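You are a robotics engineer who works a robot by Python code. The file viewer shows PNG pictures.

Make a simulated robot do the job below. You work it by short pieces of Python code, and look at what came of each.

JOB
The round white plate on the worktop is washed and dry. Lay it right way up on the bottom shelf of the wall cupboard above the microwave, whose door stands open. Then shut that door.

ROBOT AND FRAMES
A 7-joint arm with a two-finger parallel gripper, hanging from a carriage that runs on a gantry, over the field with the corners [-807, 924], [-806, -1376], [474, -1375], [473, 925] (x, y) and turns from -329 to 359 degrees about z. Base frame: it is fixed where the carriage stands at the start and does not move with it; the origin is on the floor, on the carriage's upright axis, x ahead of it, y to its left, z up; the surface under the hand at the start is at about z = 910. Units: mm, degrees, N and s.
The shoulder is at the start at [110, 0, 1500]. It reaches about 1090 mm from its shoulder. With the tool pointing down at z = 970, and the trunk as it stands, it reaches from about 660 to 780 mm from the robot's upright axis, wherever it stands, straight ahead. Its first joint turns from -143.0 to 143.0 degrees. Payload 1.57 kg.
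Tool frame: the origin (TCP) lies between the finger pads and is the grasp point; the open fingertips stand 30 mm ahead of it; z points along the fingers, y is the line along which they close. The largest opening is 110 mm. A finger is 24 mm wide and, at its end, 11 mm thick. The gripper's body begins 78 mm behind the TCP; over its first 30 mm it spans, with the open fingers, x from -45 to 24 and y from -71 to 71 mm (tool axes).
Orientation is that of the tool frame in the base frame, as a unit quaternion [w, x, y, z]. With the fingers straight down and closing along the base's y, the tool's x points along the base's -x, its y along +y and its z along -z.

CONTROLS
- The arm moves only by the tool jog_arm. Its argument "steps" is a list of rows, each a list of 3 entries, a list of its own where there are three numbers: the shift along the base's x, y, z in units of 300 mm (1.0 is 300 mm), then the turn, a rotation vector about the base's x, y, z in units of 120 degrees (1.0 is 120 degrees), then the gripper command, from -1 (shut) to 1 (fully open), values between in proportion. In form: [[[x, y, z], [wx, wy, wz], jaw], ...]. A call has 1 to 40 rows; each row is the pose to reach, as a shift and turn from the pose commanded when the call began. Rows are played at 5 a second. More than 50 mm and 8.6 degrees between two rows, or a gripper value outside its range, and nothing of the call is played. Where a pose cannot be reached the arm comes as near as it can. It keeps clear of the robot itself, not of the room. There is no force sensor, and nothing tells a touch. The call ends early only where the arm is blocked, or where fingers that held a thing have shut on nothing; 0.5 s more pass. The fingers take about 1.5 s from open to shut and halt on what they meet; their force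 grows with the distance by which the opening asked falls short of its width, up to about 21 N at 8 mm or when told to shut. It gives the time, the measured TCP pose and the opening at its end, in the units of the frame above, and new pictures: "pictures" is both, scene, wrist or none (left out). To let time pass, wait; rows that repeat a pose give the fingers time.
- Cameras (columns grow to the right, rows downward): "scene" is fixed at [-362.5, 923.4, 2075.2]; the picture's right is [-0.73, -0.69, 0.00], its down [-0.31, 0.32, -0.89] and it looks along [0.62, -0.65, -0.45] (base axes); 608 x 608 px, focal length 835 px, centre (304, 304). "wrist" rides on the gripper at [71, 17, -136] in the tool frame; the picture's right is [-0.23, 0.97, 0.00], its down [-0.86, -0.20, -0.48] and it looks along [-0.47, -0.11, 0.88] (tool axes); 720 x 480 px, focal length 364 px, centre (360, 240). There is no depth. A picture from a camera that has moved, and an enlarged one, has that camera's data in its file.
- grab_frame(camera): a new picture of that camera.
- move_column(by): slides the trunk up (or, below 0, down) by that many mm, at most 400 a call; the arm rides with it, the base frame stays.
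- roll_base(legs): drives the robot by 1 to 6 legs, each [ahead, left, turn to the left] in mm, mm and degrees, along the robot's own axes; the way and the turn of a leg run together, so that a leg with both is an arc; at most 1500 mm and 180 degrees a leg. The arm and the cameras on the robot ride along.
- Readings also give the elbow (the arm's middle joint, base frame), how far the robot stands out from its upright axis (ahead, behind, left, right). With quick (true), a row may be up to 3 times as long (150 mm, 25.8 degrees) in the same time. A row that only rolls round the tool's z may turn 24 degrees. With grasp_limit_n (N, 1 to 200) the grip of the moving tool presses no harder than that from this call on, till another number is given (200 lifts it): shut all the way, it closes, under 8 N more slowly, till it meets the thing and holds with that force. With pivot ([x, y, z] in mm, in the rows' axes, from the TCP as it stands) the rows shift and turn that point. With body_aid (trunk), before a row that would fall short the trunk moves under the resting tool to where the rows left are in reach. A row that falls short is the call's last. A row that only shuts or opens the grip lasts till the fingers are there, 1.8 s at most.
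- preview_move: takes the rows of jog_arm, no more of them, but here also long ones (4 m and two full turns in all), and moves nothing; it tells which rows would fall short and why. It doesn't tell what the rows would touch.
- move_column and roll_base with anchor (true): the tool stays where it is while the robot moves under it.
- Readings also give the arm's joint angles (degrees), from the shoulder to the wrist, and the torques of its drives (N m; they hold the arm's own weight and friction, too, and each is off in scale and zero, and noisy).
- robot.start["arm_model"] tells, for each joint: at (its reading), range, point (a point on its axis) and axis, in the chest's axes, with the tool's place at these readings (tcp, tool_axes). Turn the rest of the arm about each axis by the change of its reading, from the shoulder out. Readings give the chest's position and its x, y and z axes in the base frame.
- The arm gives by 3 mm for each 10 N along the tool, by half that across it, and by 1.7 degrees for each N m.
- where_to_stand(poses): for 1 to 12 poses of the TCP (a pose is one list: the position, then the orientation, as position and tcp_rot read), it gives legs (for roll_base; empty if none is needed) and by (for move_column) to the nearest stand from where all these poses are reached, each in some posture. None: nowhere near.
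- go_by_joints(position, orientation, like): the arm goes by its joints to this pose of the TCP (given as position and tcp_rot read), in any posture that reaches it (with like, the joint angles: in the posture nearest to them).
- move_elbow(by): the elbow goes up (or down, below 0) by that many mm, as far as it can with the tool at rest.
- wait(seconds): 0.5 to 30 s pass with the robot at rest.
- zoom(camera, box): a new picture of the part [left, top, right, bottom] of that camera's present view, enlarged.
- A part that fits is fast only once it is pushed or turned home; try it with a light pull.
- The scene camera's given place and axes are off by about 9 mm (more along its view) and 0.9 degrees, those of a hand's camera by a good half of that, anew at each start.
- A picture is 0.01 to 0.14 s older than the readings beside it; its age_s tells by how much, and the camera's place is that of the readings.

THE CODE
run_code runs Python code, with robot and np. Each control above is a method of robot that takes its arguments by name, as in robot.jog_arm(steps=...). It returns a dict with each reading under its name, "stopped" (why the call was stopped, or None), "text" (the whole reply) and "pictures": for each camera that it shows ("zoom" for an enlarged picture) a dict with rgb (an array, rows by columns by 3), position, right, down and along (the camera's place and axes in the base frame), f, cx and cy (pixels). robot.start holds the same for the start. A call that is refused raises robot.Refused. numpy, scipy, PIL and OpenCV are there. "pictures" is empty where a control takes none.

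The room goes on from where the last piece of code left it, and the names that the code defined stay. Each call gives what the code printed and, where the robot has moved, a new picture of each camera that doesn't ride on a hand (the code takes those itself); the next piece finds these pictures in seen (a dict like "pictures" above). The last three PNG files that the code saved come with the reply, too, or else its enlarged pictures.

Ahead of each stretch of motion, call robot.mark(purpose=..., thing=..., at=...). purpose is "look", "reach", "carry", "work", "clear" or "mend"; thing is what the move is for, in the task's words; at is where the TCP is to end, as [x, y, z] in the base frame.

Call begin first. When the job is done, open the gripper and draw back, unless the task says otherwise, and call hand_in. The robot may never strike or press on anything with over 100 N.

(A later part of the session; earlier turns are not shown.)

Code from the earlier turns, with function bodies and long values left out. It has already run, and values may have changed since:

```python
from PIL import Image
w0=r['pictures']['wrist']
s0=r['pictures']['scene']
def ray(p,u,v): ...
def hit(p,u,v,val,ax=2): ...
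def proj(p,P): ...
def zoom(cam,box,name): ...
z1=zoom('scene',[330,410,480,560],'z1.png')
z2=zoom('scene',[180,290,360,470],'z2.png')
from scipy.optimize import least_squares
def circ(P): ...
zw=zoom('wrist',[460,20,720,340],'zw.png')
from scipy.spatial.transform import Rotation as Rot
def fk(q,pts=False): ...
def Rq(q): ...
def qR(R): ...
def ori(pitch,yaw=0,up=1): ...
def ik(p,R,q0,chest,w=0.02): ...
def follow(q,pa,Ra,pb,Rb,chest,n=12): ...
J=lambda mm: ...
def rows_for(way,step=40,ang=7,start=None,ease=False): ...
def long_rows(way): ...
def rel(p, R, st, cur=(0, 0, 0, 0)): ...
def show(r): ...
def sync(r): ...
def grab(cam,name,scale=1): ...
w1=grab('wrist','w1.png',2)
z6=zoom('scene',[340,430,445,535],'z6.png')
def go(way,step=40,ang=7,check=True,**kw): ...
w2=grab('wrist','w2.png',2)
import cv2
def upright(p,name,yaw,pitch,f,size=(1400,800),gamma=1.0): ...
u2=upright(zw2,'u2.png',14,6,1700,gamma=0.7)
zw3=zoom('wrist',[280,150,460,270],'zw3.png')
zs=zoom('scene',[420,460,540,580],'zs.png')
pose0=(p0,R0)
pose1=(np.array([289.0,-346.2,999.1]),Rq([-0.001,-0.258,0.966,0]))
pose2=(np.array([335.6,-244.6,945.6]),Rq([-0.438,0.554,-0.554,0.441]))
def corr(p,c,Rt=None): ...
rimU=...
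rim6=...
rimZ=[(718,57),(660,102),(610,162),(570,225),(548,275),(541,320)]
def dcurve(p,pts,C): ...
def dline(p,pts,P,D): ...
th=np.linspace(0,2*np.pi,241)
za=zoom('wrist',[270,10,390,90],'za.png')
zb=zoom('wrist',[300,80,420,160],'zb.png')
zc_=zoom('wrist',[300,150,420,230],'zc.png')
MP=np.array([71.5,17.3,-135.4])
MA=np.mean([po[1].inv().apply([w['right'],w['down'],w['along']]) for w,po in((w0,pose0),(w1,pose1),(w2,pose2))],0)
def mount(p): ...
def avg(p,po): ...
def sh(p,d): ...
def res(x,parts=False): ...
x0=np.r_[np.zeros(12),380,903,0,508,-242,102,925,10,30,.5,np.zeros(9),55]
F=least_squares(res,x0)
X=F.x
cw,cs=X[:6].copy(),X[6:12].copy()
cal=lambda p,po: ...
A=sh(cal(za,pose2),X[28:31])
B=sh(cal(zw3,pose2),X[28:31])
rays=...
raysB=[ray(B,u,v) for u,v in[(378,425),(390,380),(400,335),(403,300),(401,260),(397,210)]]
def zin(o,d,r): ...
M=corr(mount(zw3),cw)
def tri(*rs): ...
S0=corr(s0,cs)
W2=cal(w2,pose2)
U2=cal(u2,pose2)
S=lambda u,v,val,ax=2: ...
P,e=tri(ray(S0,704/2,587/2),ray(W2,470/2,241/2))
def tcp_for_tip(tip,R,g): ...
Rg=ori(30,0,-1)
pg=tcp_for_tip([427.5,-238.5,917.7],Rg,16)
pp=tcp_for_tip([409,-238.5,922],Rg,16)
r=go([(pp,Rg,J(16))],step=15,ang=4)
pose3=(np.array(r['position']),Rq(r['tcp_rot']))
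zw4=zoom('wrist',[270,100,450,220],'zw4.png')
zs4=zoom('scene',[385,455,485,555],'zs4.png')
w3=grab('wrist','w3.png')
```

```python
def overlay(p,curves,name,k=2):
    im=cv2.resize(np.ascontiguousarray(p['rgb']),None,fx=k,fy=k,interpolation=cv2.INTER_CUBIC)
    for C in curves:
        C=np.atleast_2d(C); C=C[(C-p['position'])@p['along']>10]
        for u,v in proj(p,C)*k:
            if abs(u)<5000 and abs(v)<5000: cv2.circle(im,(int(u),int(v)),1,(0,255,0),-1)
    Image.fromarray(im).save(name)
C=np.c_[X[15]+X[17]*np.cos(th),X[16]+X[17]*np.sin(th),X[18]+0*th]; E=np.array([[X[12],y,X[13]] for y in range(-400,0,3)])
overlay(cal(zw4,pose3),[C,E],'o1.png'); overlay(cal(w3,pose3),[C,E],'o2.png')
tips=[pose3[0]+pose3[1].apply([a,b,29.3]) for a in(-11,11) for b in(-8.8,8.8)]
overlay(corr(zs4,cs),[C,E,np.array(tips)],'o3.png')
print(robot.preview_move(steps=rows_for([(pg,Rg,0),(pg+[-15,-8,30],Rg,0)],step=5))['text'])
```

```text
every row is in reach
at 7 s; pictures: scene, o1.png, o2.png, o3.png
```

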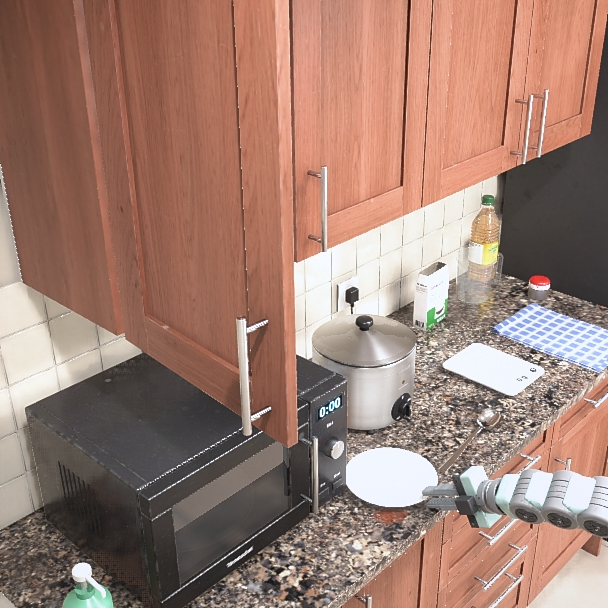

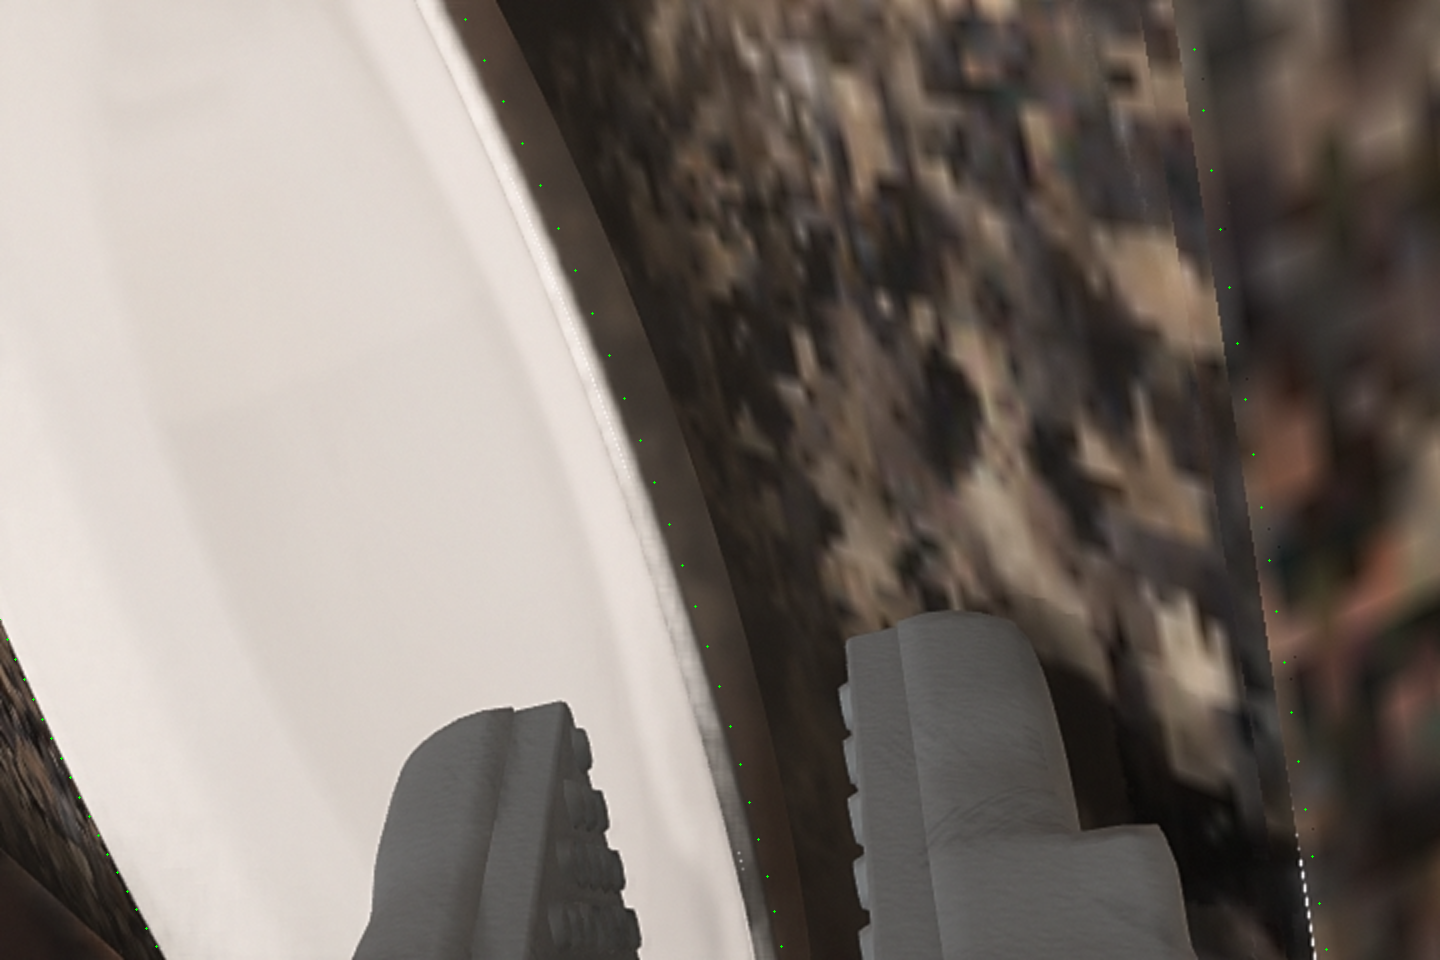

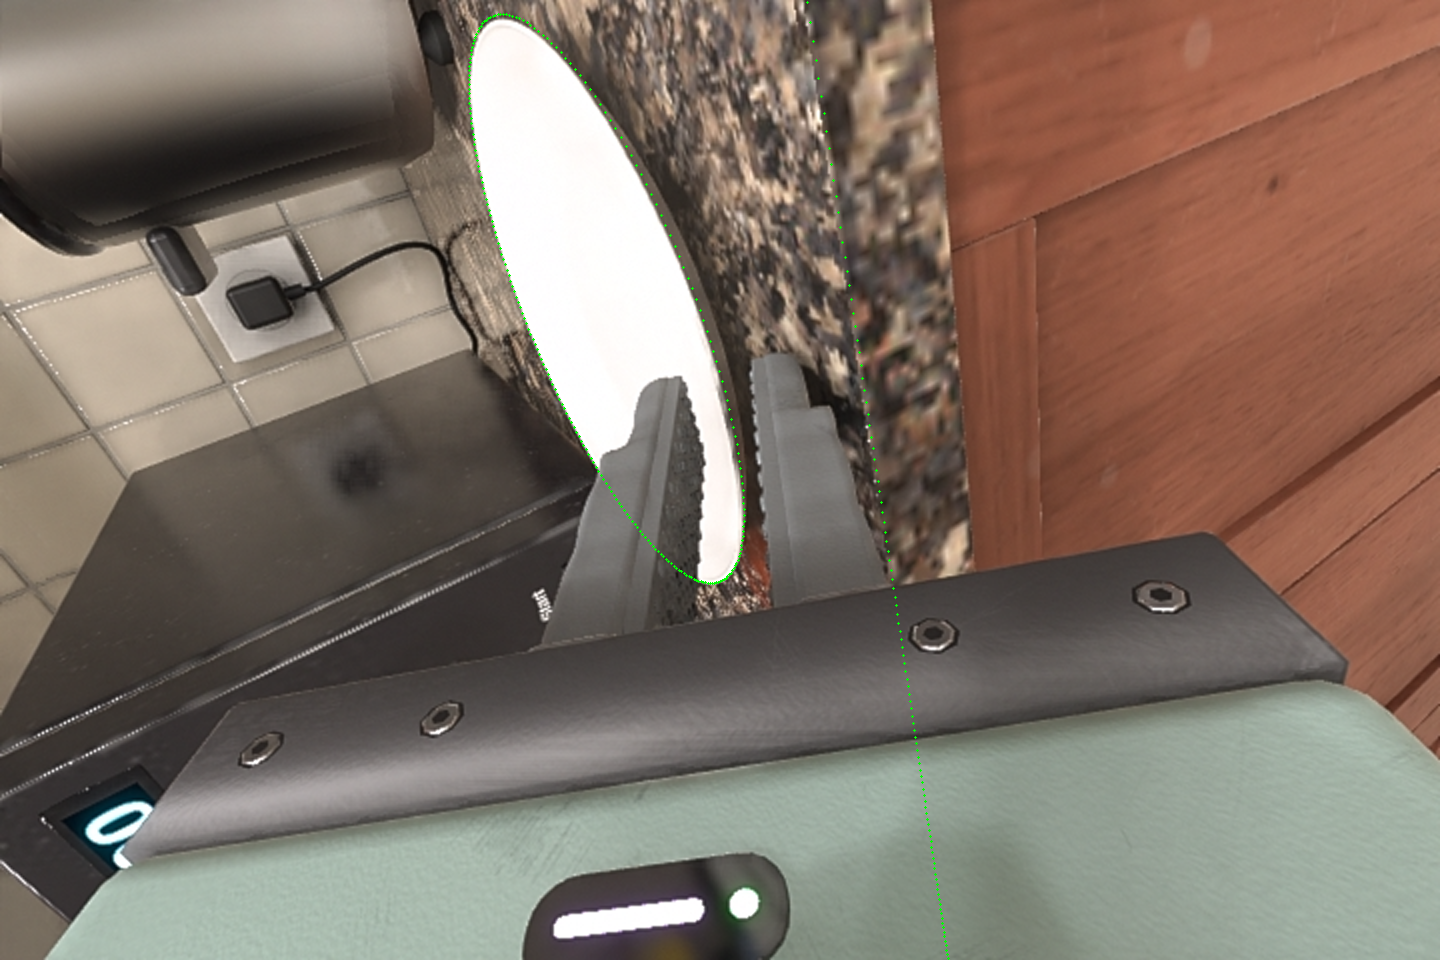

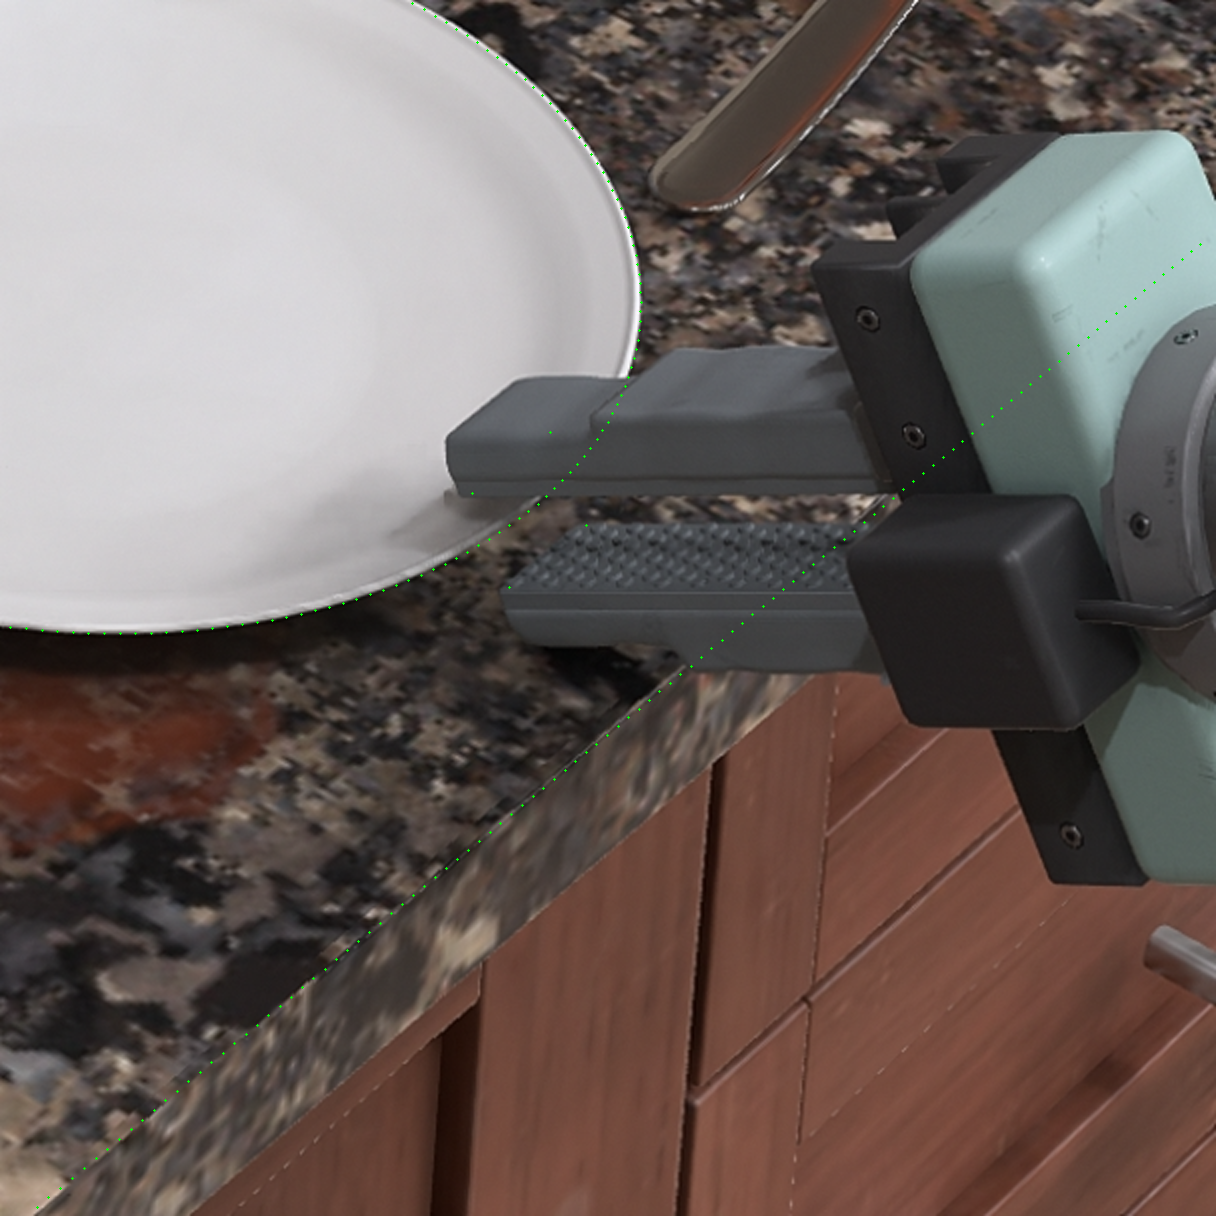

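```python
pg=tcp_for_tip([427.8,-238.5,917.6],Rg,16)
r=go([(pg,Rg,J(16))],step=5)
pose4=(np.array(r['position']),Rq(r['tcp_rot']))
zw5=zoom('wrist',[270,120,450,240],'zw5.png')
zs5=zoom('scene',[340,425,460,545],'zs5.png')
w4=grab('wrist','w4.png')
print(pose4[0]+pose4[1].apply([0,8,30]), w4['position']-pose4[1].apply(MP))
overlay(cal(zw5,pose4),[C,E],'o1.png'); overlay(cal(w4,pose4),[C,E],'o2.png'); overlay(corr(zs5,cs),[C,E],'o3.png')
```

```text
{'stopped': None, 'time': 7.9, 'position': [404.9, -237.5, 942.1], 'tcp_rot': [-0.354, 0.613, -0.612, 0.353], 'opening': 15.4, 'joint angles': [16.9, 1.9, 30.7, 21.3, 47.6, -11.4, -74.5], 'joint torques': [-0.29, 5.23, 7.29, -0.02, -0.15, -0.68, -0.04], 'elbow': [-42.2, -267.0, 1079.9], 'trunk travel left (down, up)': [-353.0, 242.0], 'robot x, y, heading': [-336.7, -150.2, 29.9], 'stands out': [637.0, 140.0, 111.0, 473.0], 'chest position': [-338.1, -150.7, 1415.1]}
zw5.png (480, 720, 3) 1453.9 360.0 480.0
zs5.png (608, 608, 3) 4231.8 -182.4 -613.1
[ 426.9 -237.4  920.2] [ 404.1 -238.   941.9]
at 8 s; pictures: scene, o1.png, o2.png, o3.png
```

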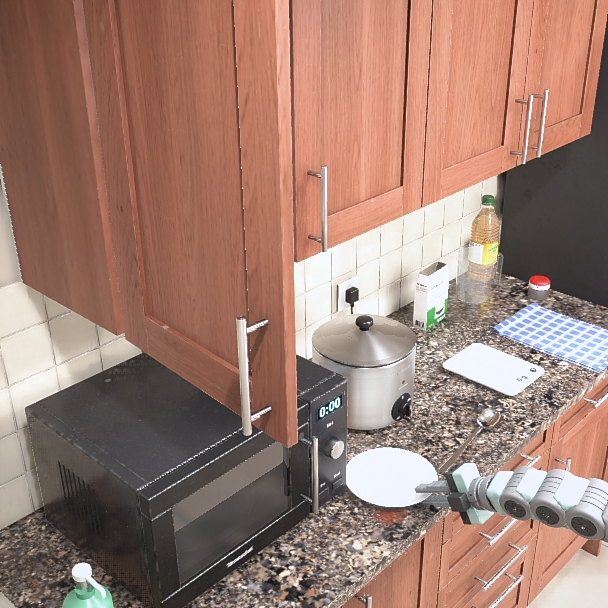

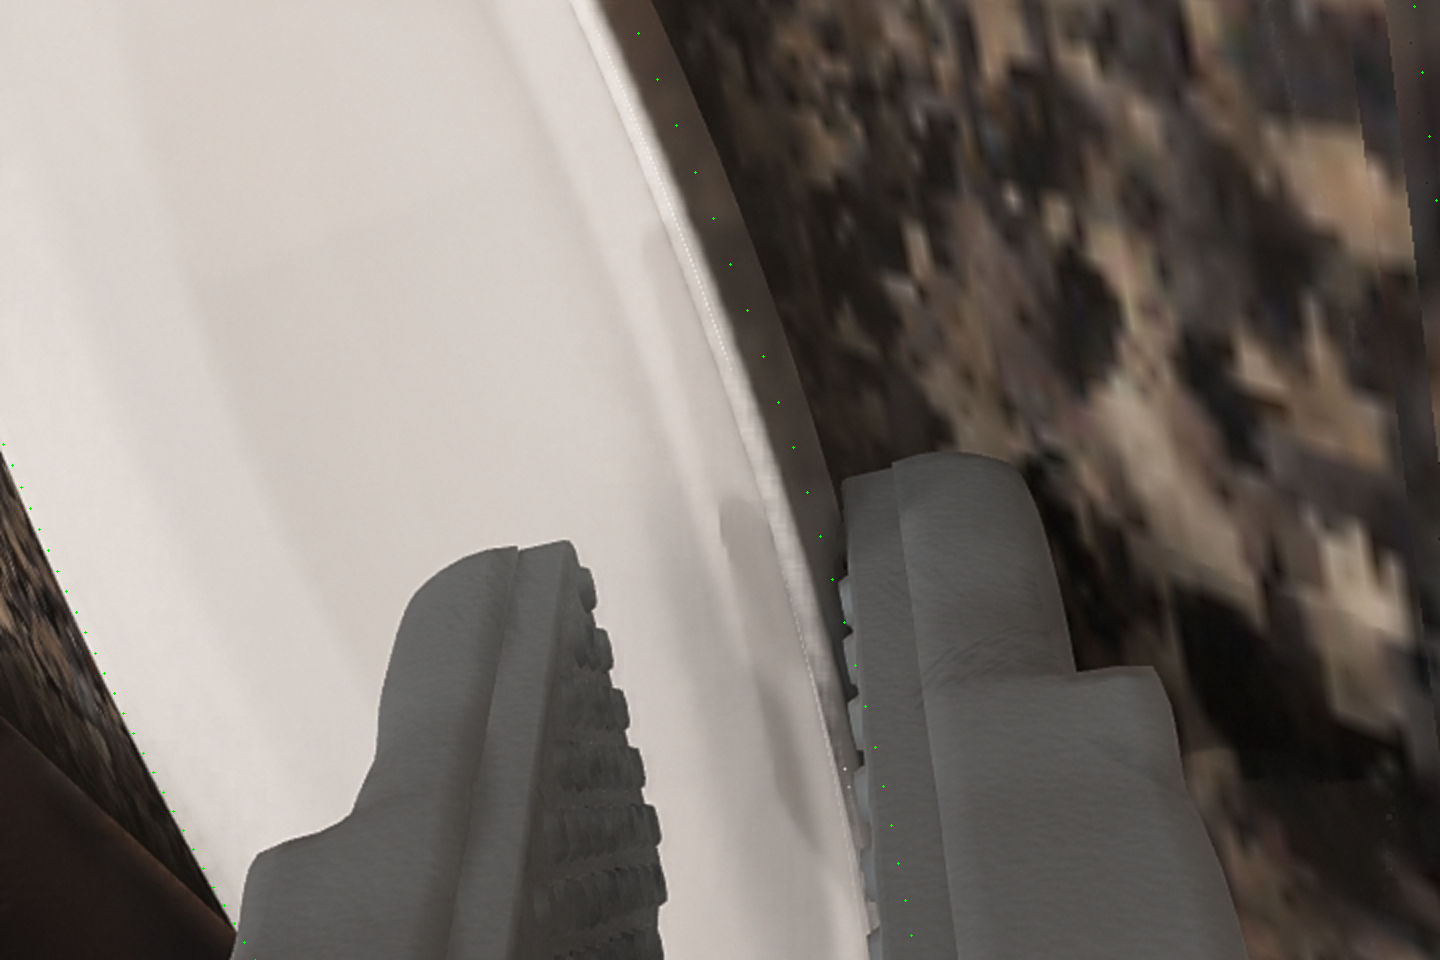

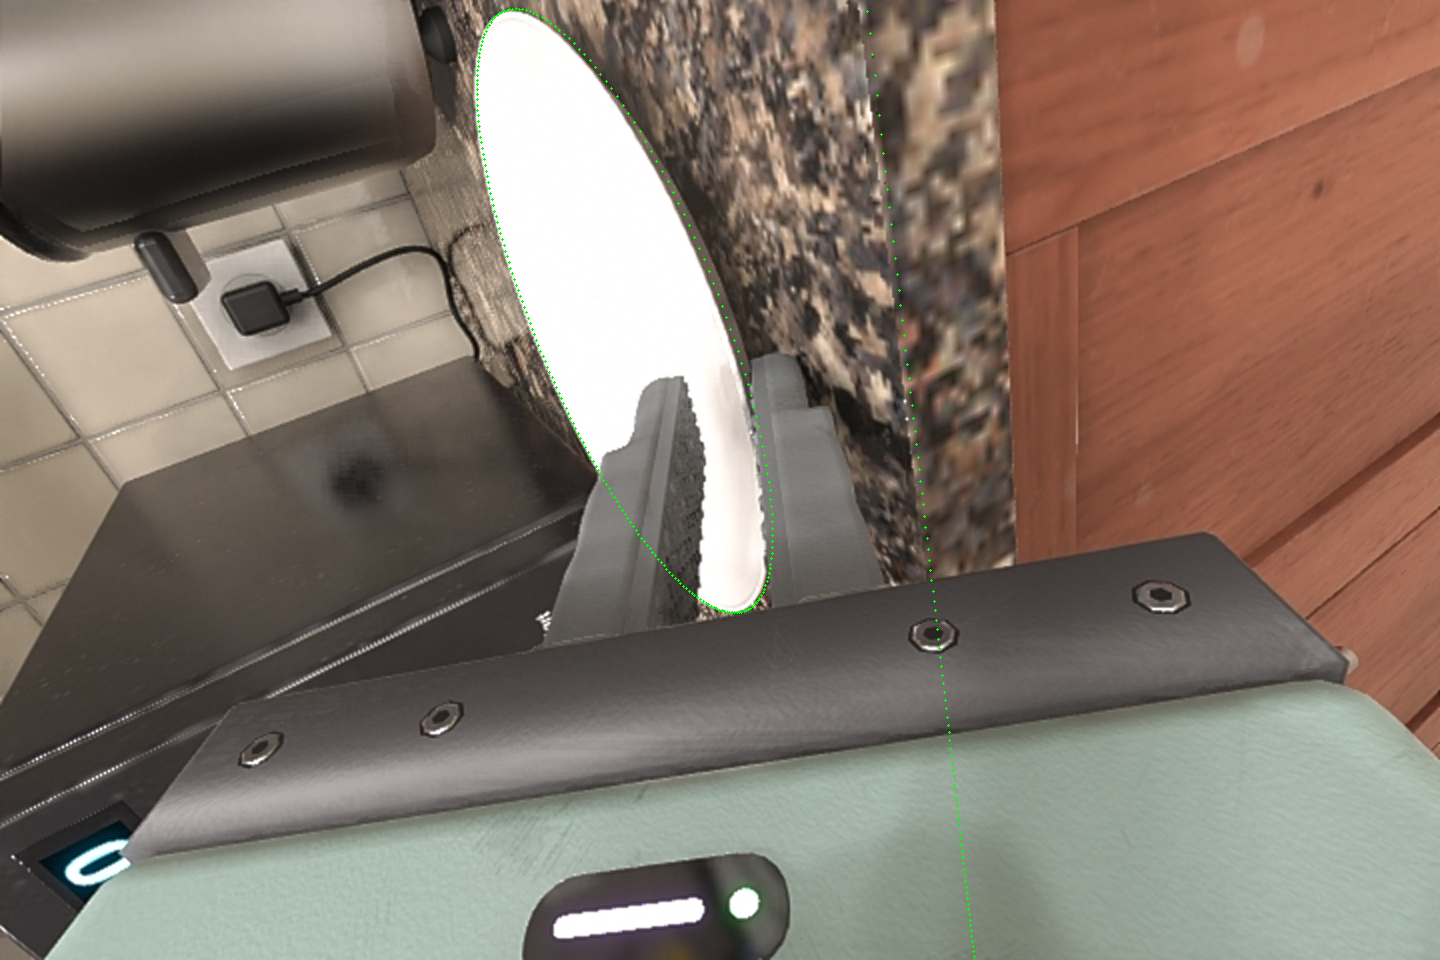

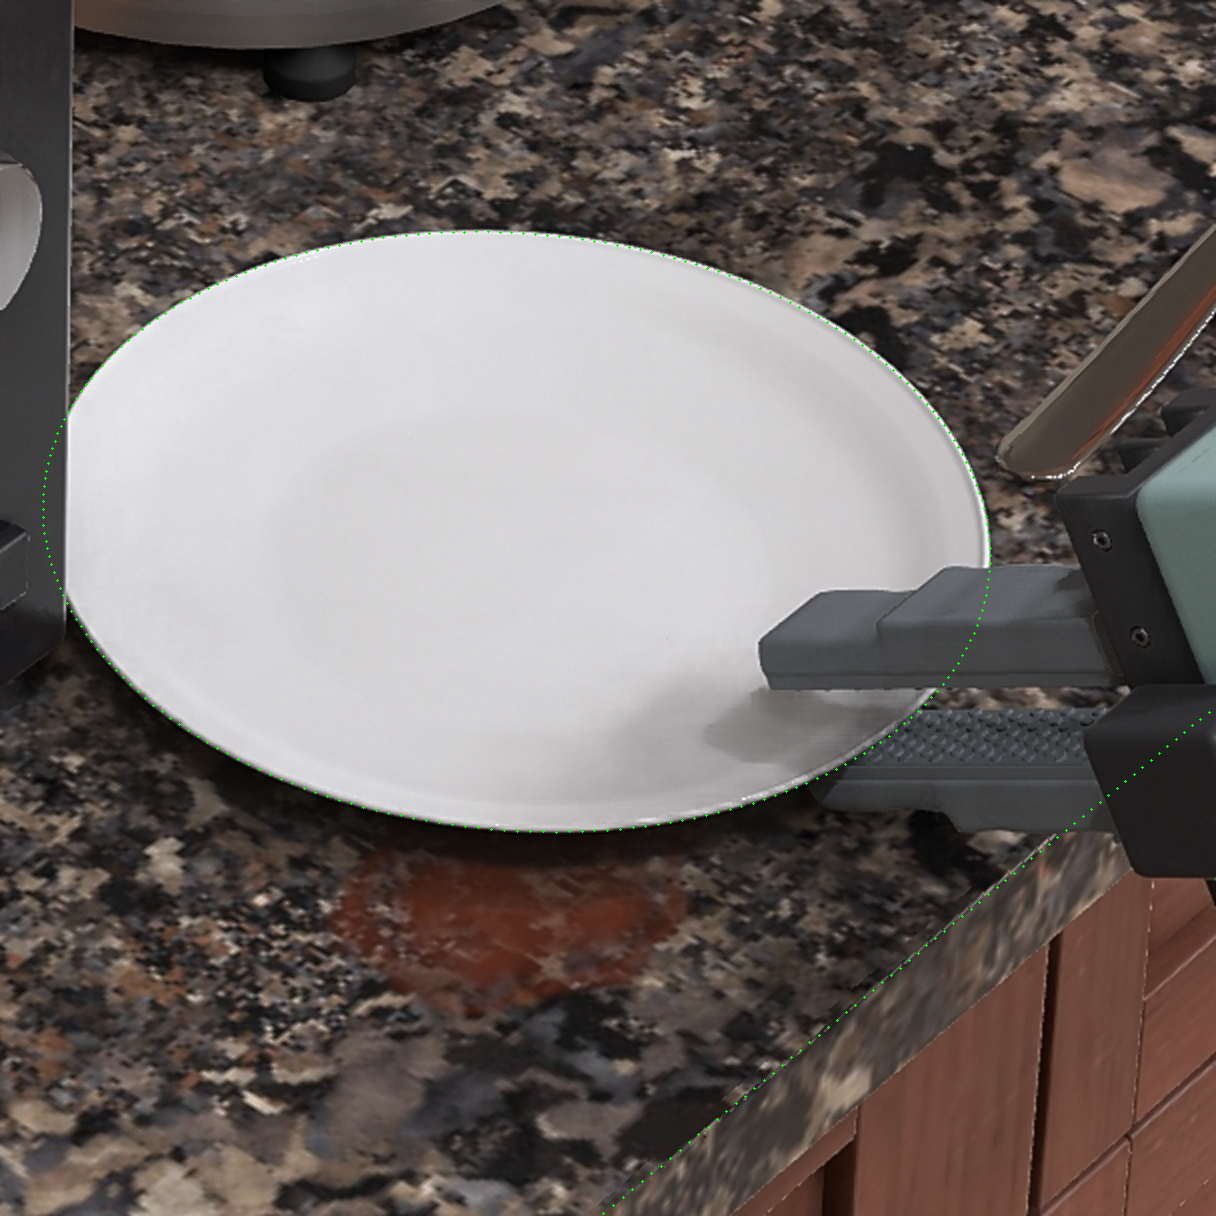

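```python
r=go([(pg,Rg,-1)],check=False)
pose5=(np.array(r['position']),Rq(r['tcp_rot']))
zw6=zoom('wrist',[270,120,450,240],'zw6.png')
zs6=zoom('scene',[340,425,460,545],'zs6.png')
w5=grab('wrist','w5.png')
overlay(cal(zw6,pose5),[C,E],'o1.png'); overlay(cal(w5,pose5),[C,E],'o2.png'); overlay(corr(zs6,cs),[C,E],'o3.png')
```

```text
{'stopped': None, 'time': 9.9, 'position': [406.4, -237.3, 941.4], 'tcp_rot': [0.354, -0.611, 0.613, -0.354], 'opening': 3.9, 'joint angles': [16.6, 2.0, 30.6, 21.2, 47.3, -11.5, -74.4], 'joint torques': [-0.97, 10.0, 11.44, 4.79, -0.24, 1.65, -0.06], 'elbow': [-46.1, -264.9, 1077.5], 'trunk travel left (down, up)': [-353.0, 242.0], 'robot x, y, heading': [-336.7, -150.2, 29.9], 'stands out': [635.0, 140.0, 112.0, 472.0], 'chest position': [-338.1, -150.6, 1414.9]}
zw6.png (480, 720, 3) 1453.9 360.0 480.0
zs6.png (608, 608, 3) 4231.8 -182.4 -613.1
at 10 s; pictures: scene, o1.png, o2.png, o3.png
```

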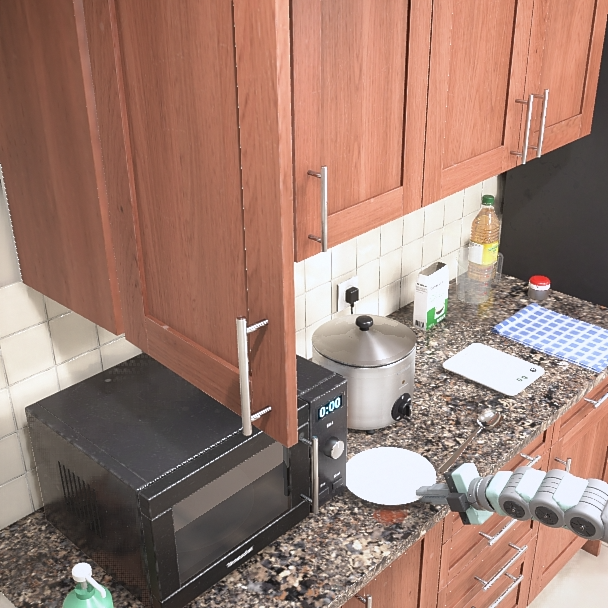

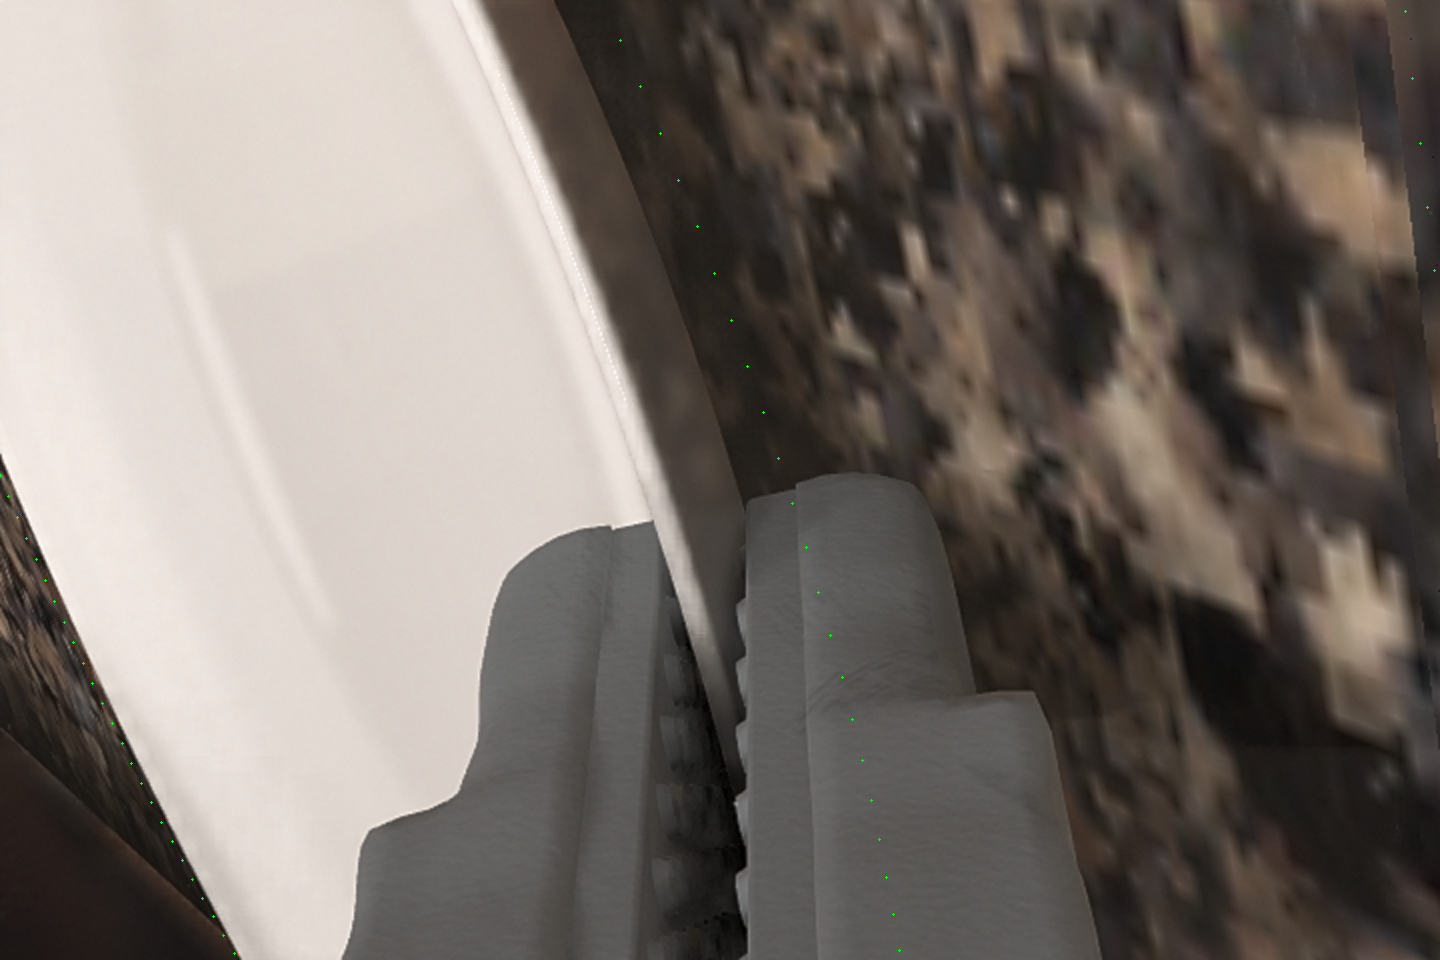

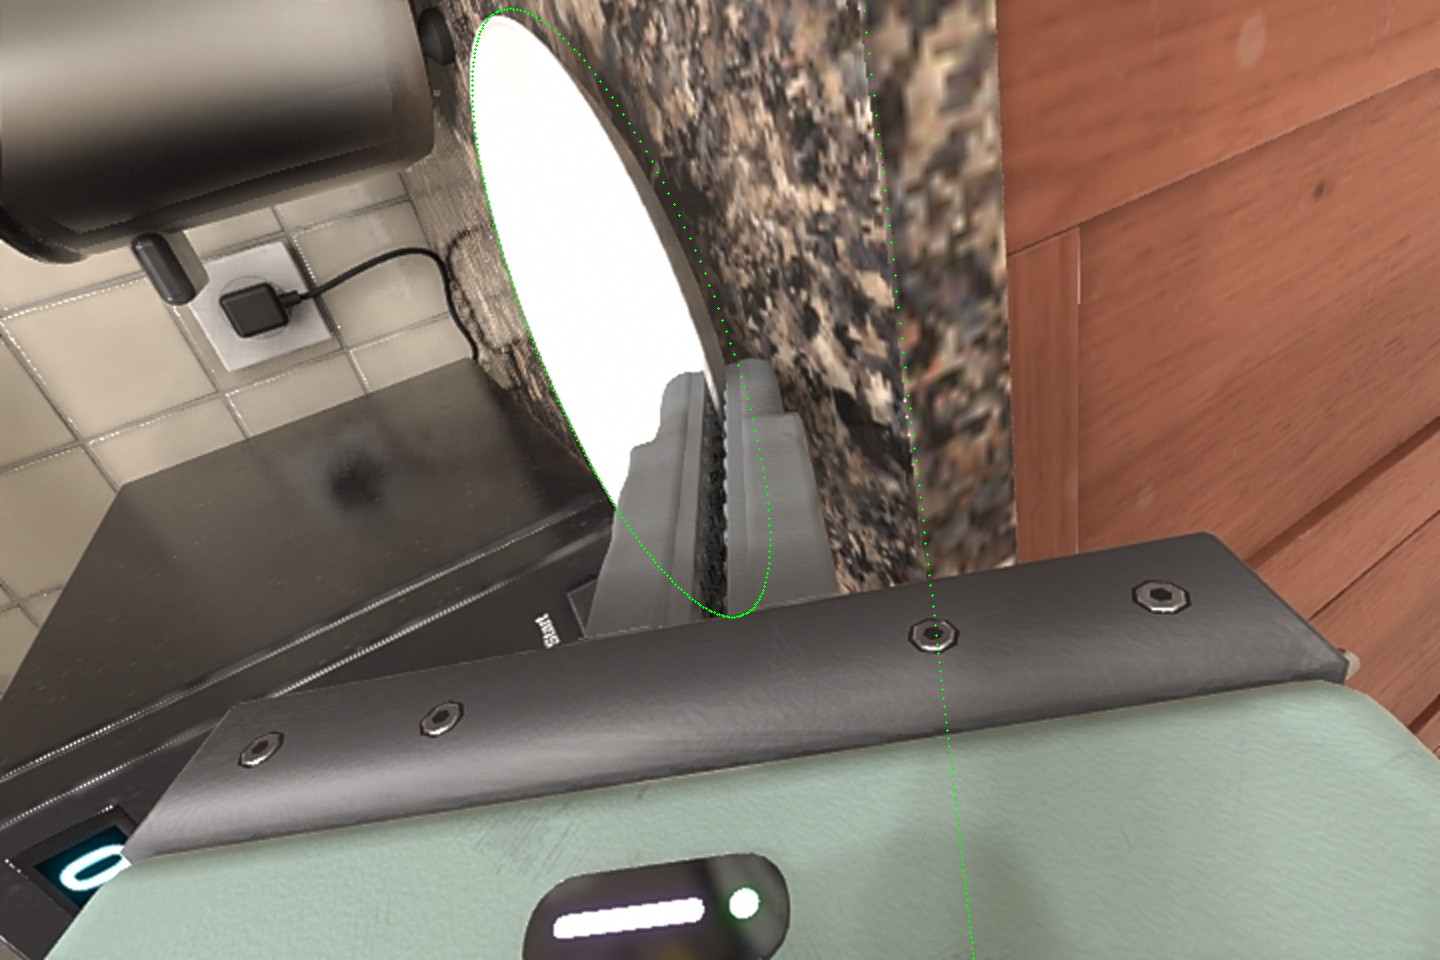

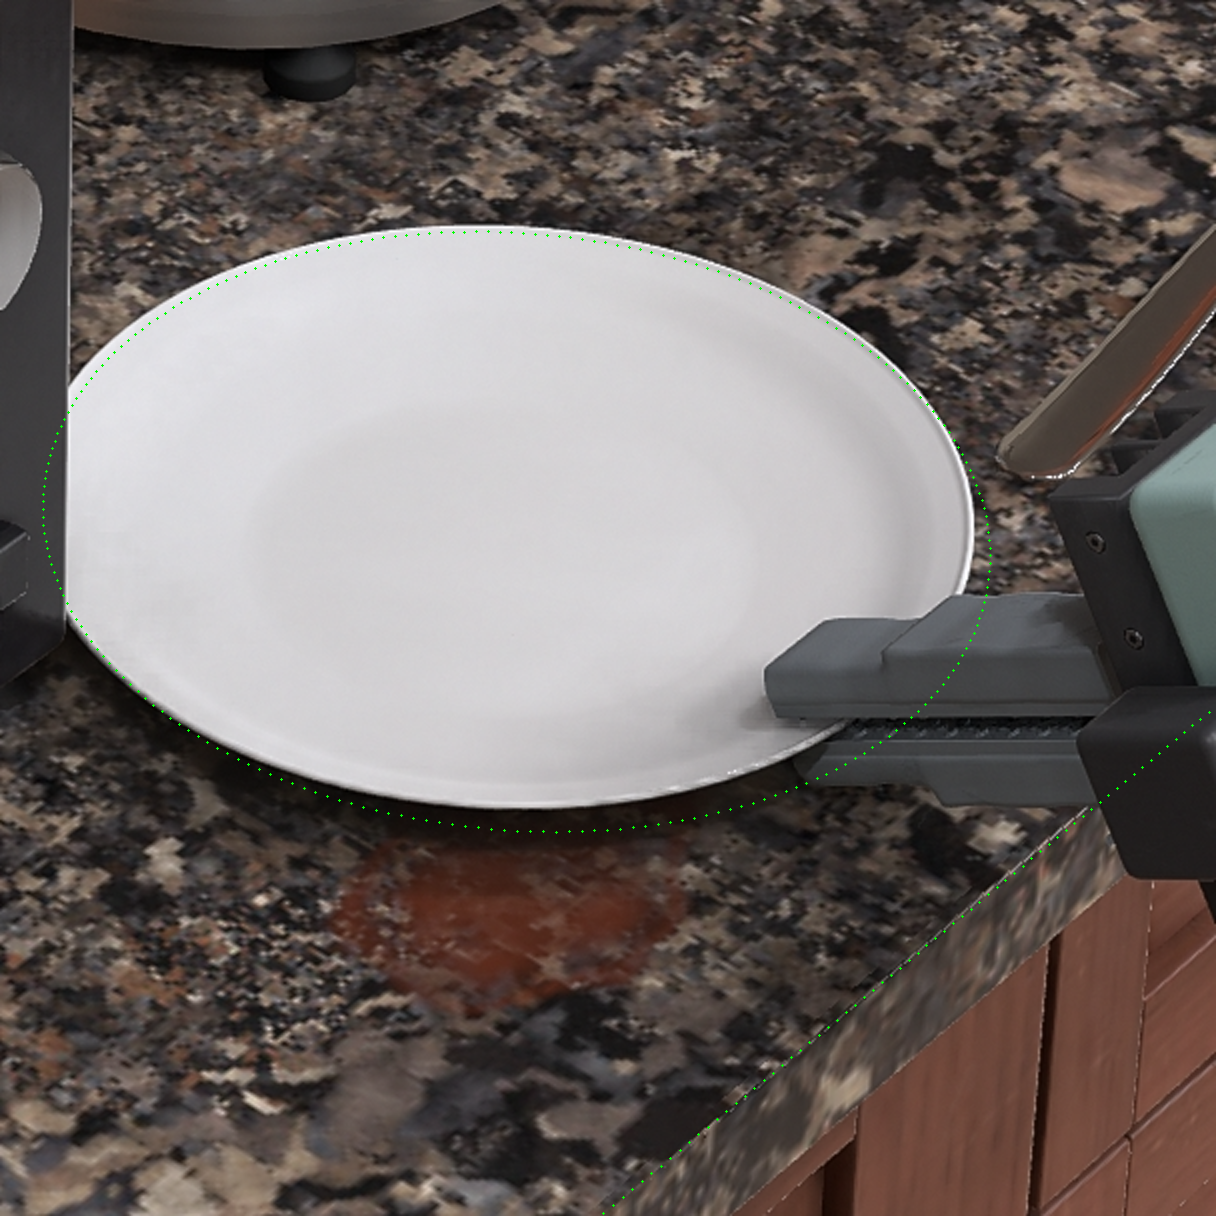

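```python
pl=pg+[-22,0,20]
robot.mark(purpose='carry',thing='round white plate',at=pl.tolist())
r=go([(pl,ori(28,0,-1),-1)],step=6)
pose6=(np.array(r['position']),Rq(r['tcp_rot']))
zw7=zoom('wrist',[270,120,450,240],'zw7.png')
zs7=zoom('scene',[340,425,460,545],'zs7.png')
w6=grab('wrist','w6.png',2)
```

```text
{'stopped': None, 'time': 11.3, 'position': [382.9, -237.6, 959.2], 'tcp_rot': [-0.361, 0.611, -0.606, 0.359], 'opening': 3.6, 'joint angles': [24.9, 1.5, 29.8, 24.2, 44.7, -12.7, -72.4], 'joint torques': [-0.44, 13.23, 10.06, 6.61, -0.61, 3.36, -0.03], 'elbow': [-65.5, -274.5, 1077.4], 'trunk travel left (down, up)': [-353.0, 242.0], 'robot x, y, heading': [-336.7, -150.2, 29.9], 'stands out': [617.0, 140.0, 112.0, 461.0], 'chest position': [-338.2, -151.4, 1412.8]}
zw7.png (480, 720, 3) 1453.9 360.0 480.0
zs7.png (608, 608, 3) 4231.8 -182.4 -613.1
at 11 s; pictures: scene, zw7.png, zs7.png, w6.png
```

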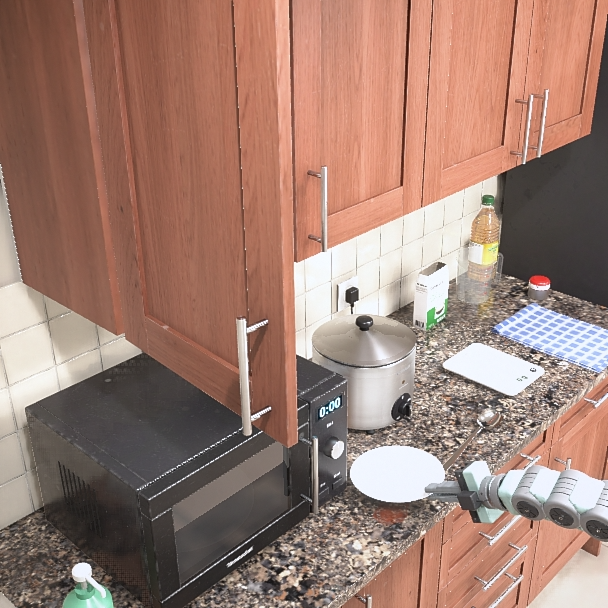

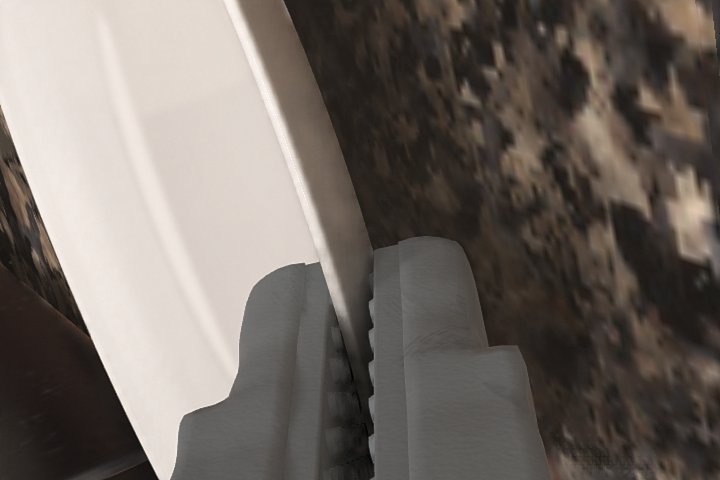

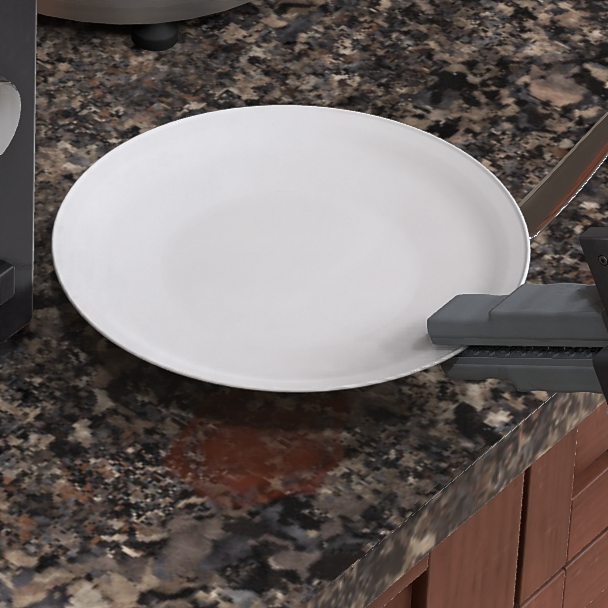

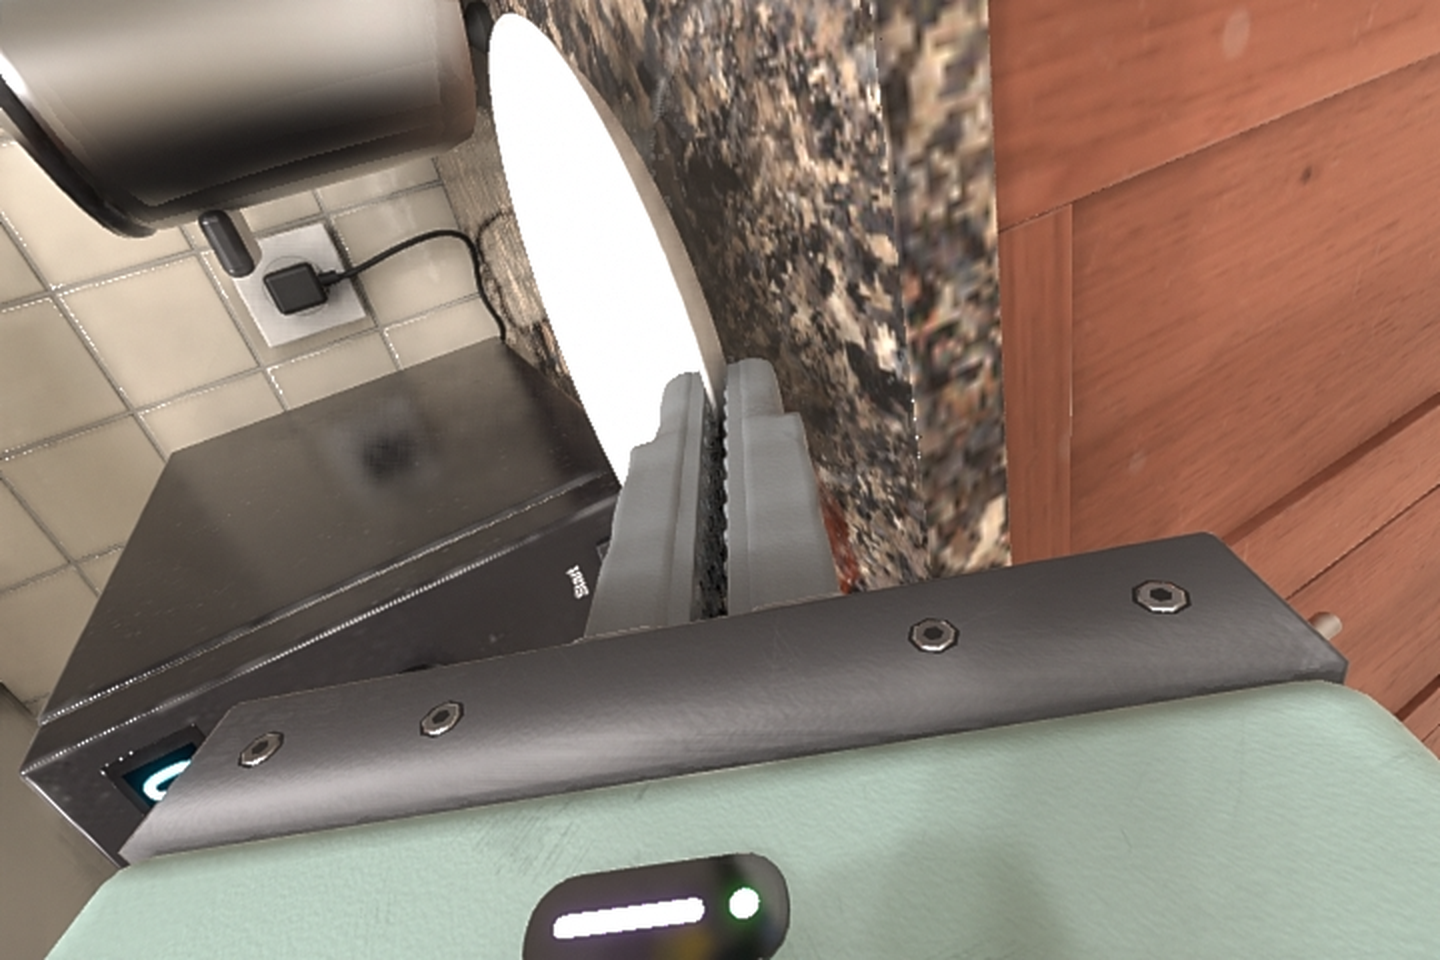

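```python
def rim_pts(w,seed=(300,120),thr=232):
    m=(w['rgb'].min(2)>thr).astype(np.uint8); n,l=cv2.connectedComponents(m); m=(l==l[seed[1],seed[0]]).astype(np.uint8)
    c=max(cv2.findContours(m,cv2.RETR_EXTERNAL,cv2.CHAIN_APPROX_NONE)[0],key=len)[:,0]+.5
    return c[~((c[:,1]>183)&(c[:,0]>305))][::6]
def plate_circle(x,r=100.2,dz=0):
    Rp=Rot.from_euler('xy',x[3:5],degrees=True)
    return Rg.inv().apply(x[:3]+Rp.apply(np.c_[r*np.cos(th),r*np.sin(th),0*th+dz]))
def fit_plate(w,pts=None,**k):
    pts=rim_pts(w,**k) if pts is None else pts; M=corr(mount(w),cw)
    f=least_squares(lambda x:np.r_[dcurve(M,pts,plate_circle(x,99.6)),(x[0]-110)/3],[110,0,-12,0,2],loss='soft_l1'); return f.x,np.std(f.fun)
for w in (w4,w5,w6): print(fit_plate(w))
xp=fit_plate(w6)[0]
foot=pose6[0]+pose6[1].apply(plate_circle(xp,54.7,-19.3)); print('foot z',foot[:,2].min(),foot[:,2].max())
import time; time.sleep(1.0)
r=robot.zoom(camera='wrist',box=[270,120,450,240]); zw8=r['pictures']['zoom']; print(r['text'][:200])
def edge(z,row=350):
    g=z['rgb'][row-3:row+4,:200].astype(float).mean((0,2)); return np.argmax(g>150)
print(edge(zw6),edge(zw7),edge(zw8))
```

```text
(array([111.4,  -0.2, -13.7,  -0.1,   0.2]), np.float64(1.5402743222322866))
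(array([111.9,   0.2, -10.5,  -0.1,   2. ]), np.float64(0.5006397256680202))
(array([110. ,   0.2, -14.5,   0. ,   5.1]), np.float64(0.45294212633089637))
foot z 924.0649241792013 931.5459953396753
4.00 times; it has an f, cx and cy of its own
55 97 97
at 11 s; pictures: 078_zoom.png
```

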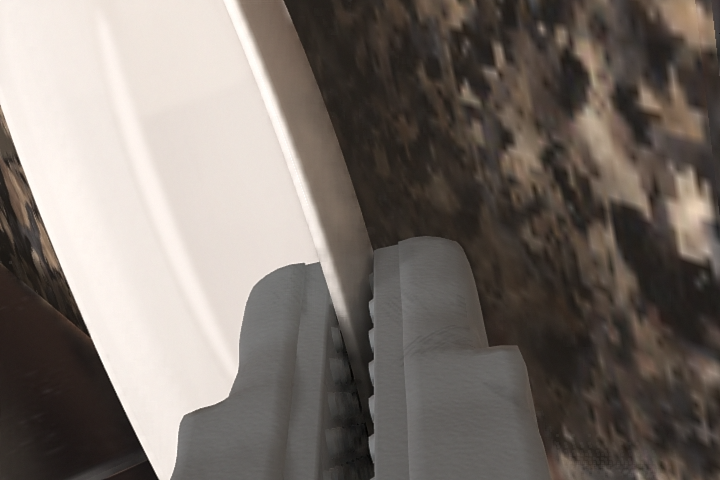

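```python
def shift(a,b,box):
    l,t,r_,bt=box; f=lambda z:cv2.GaussianBlur(z['rgb'].astype(np.float32).mean(2),(0,0),1.2)
    A,B=f(a),f(b); m=cv2.matchTemplate(B[t:bt,l-8:r_+8],A[t:bt,l:r_],cv2.TM_CCOEFF_NORMED)[0]; i=int(np.clip(np.argmax(m),1,15))
    return round(float(i-8+(m[i-1]-m[i+1])/(2*(m[i-1]-2*m[i]+m[i+1]))),2)
def gap(a,b): return 'upper',shift(a,b,(265,330,325,470)),'lower',shift(a,b,(385,330,430,470))
r=robot.zoom(camera='wrist',box=[270,120,450,240]); zw9=r['pictures']['zoom']; print({k:v for k,v in r.items() if k!='pictures'})
print(gap(zw6,zw7),gap(zw7,zw9),'rim',shift(zw7,zw9,(60,300,150,400)))
cur=(-337.5,-151,29.9,0)
for col in (150,200,235):
    o2=(-337.5,-151,29.9,col);o3=(-150,-151,29.9,col)
    W=[(pl+[0,0,col],ori(28,0,-1),o2),([395,-200,1300],ori(25,0,-1),o2),([460,60,1500],ori(24,0,-1),o2),([650,60,1500],ori(24,0,-1),o3),([740,60,1500],ori(24,0,-1),o3),([740,60,1455],ori(27,0,-1),o3),([650,60,1490],ori(25,0,-1),o3)]
    print(col,robot.preview_move(steps=long_rows([rel(*w,cur=cur) for w in W]))['text'])
```

```text
{'stopped': None, 'text': '4.00 times; it has an f, cx and cy of its own', '4.00 times; it has an f, cx and cy of its own': ''}
('upper', -0.49, 'lower', 0.64) ('upper', -0.01, 'lower', -0.0) rim -0.0
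150 every row is in reach
200 every row is in reach
235 every row is in reach
at 11 s; pictures: scene, 079_zoom.png
```

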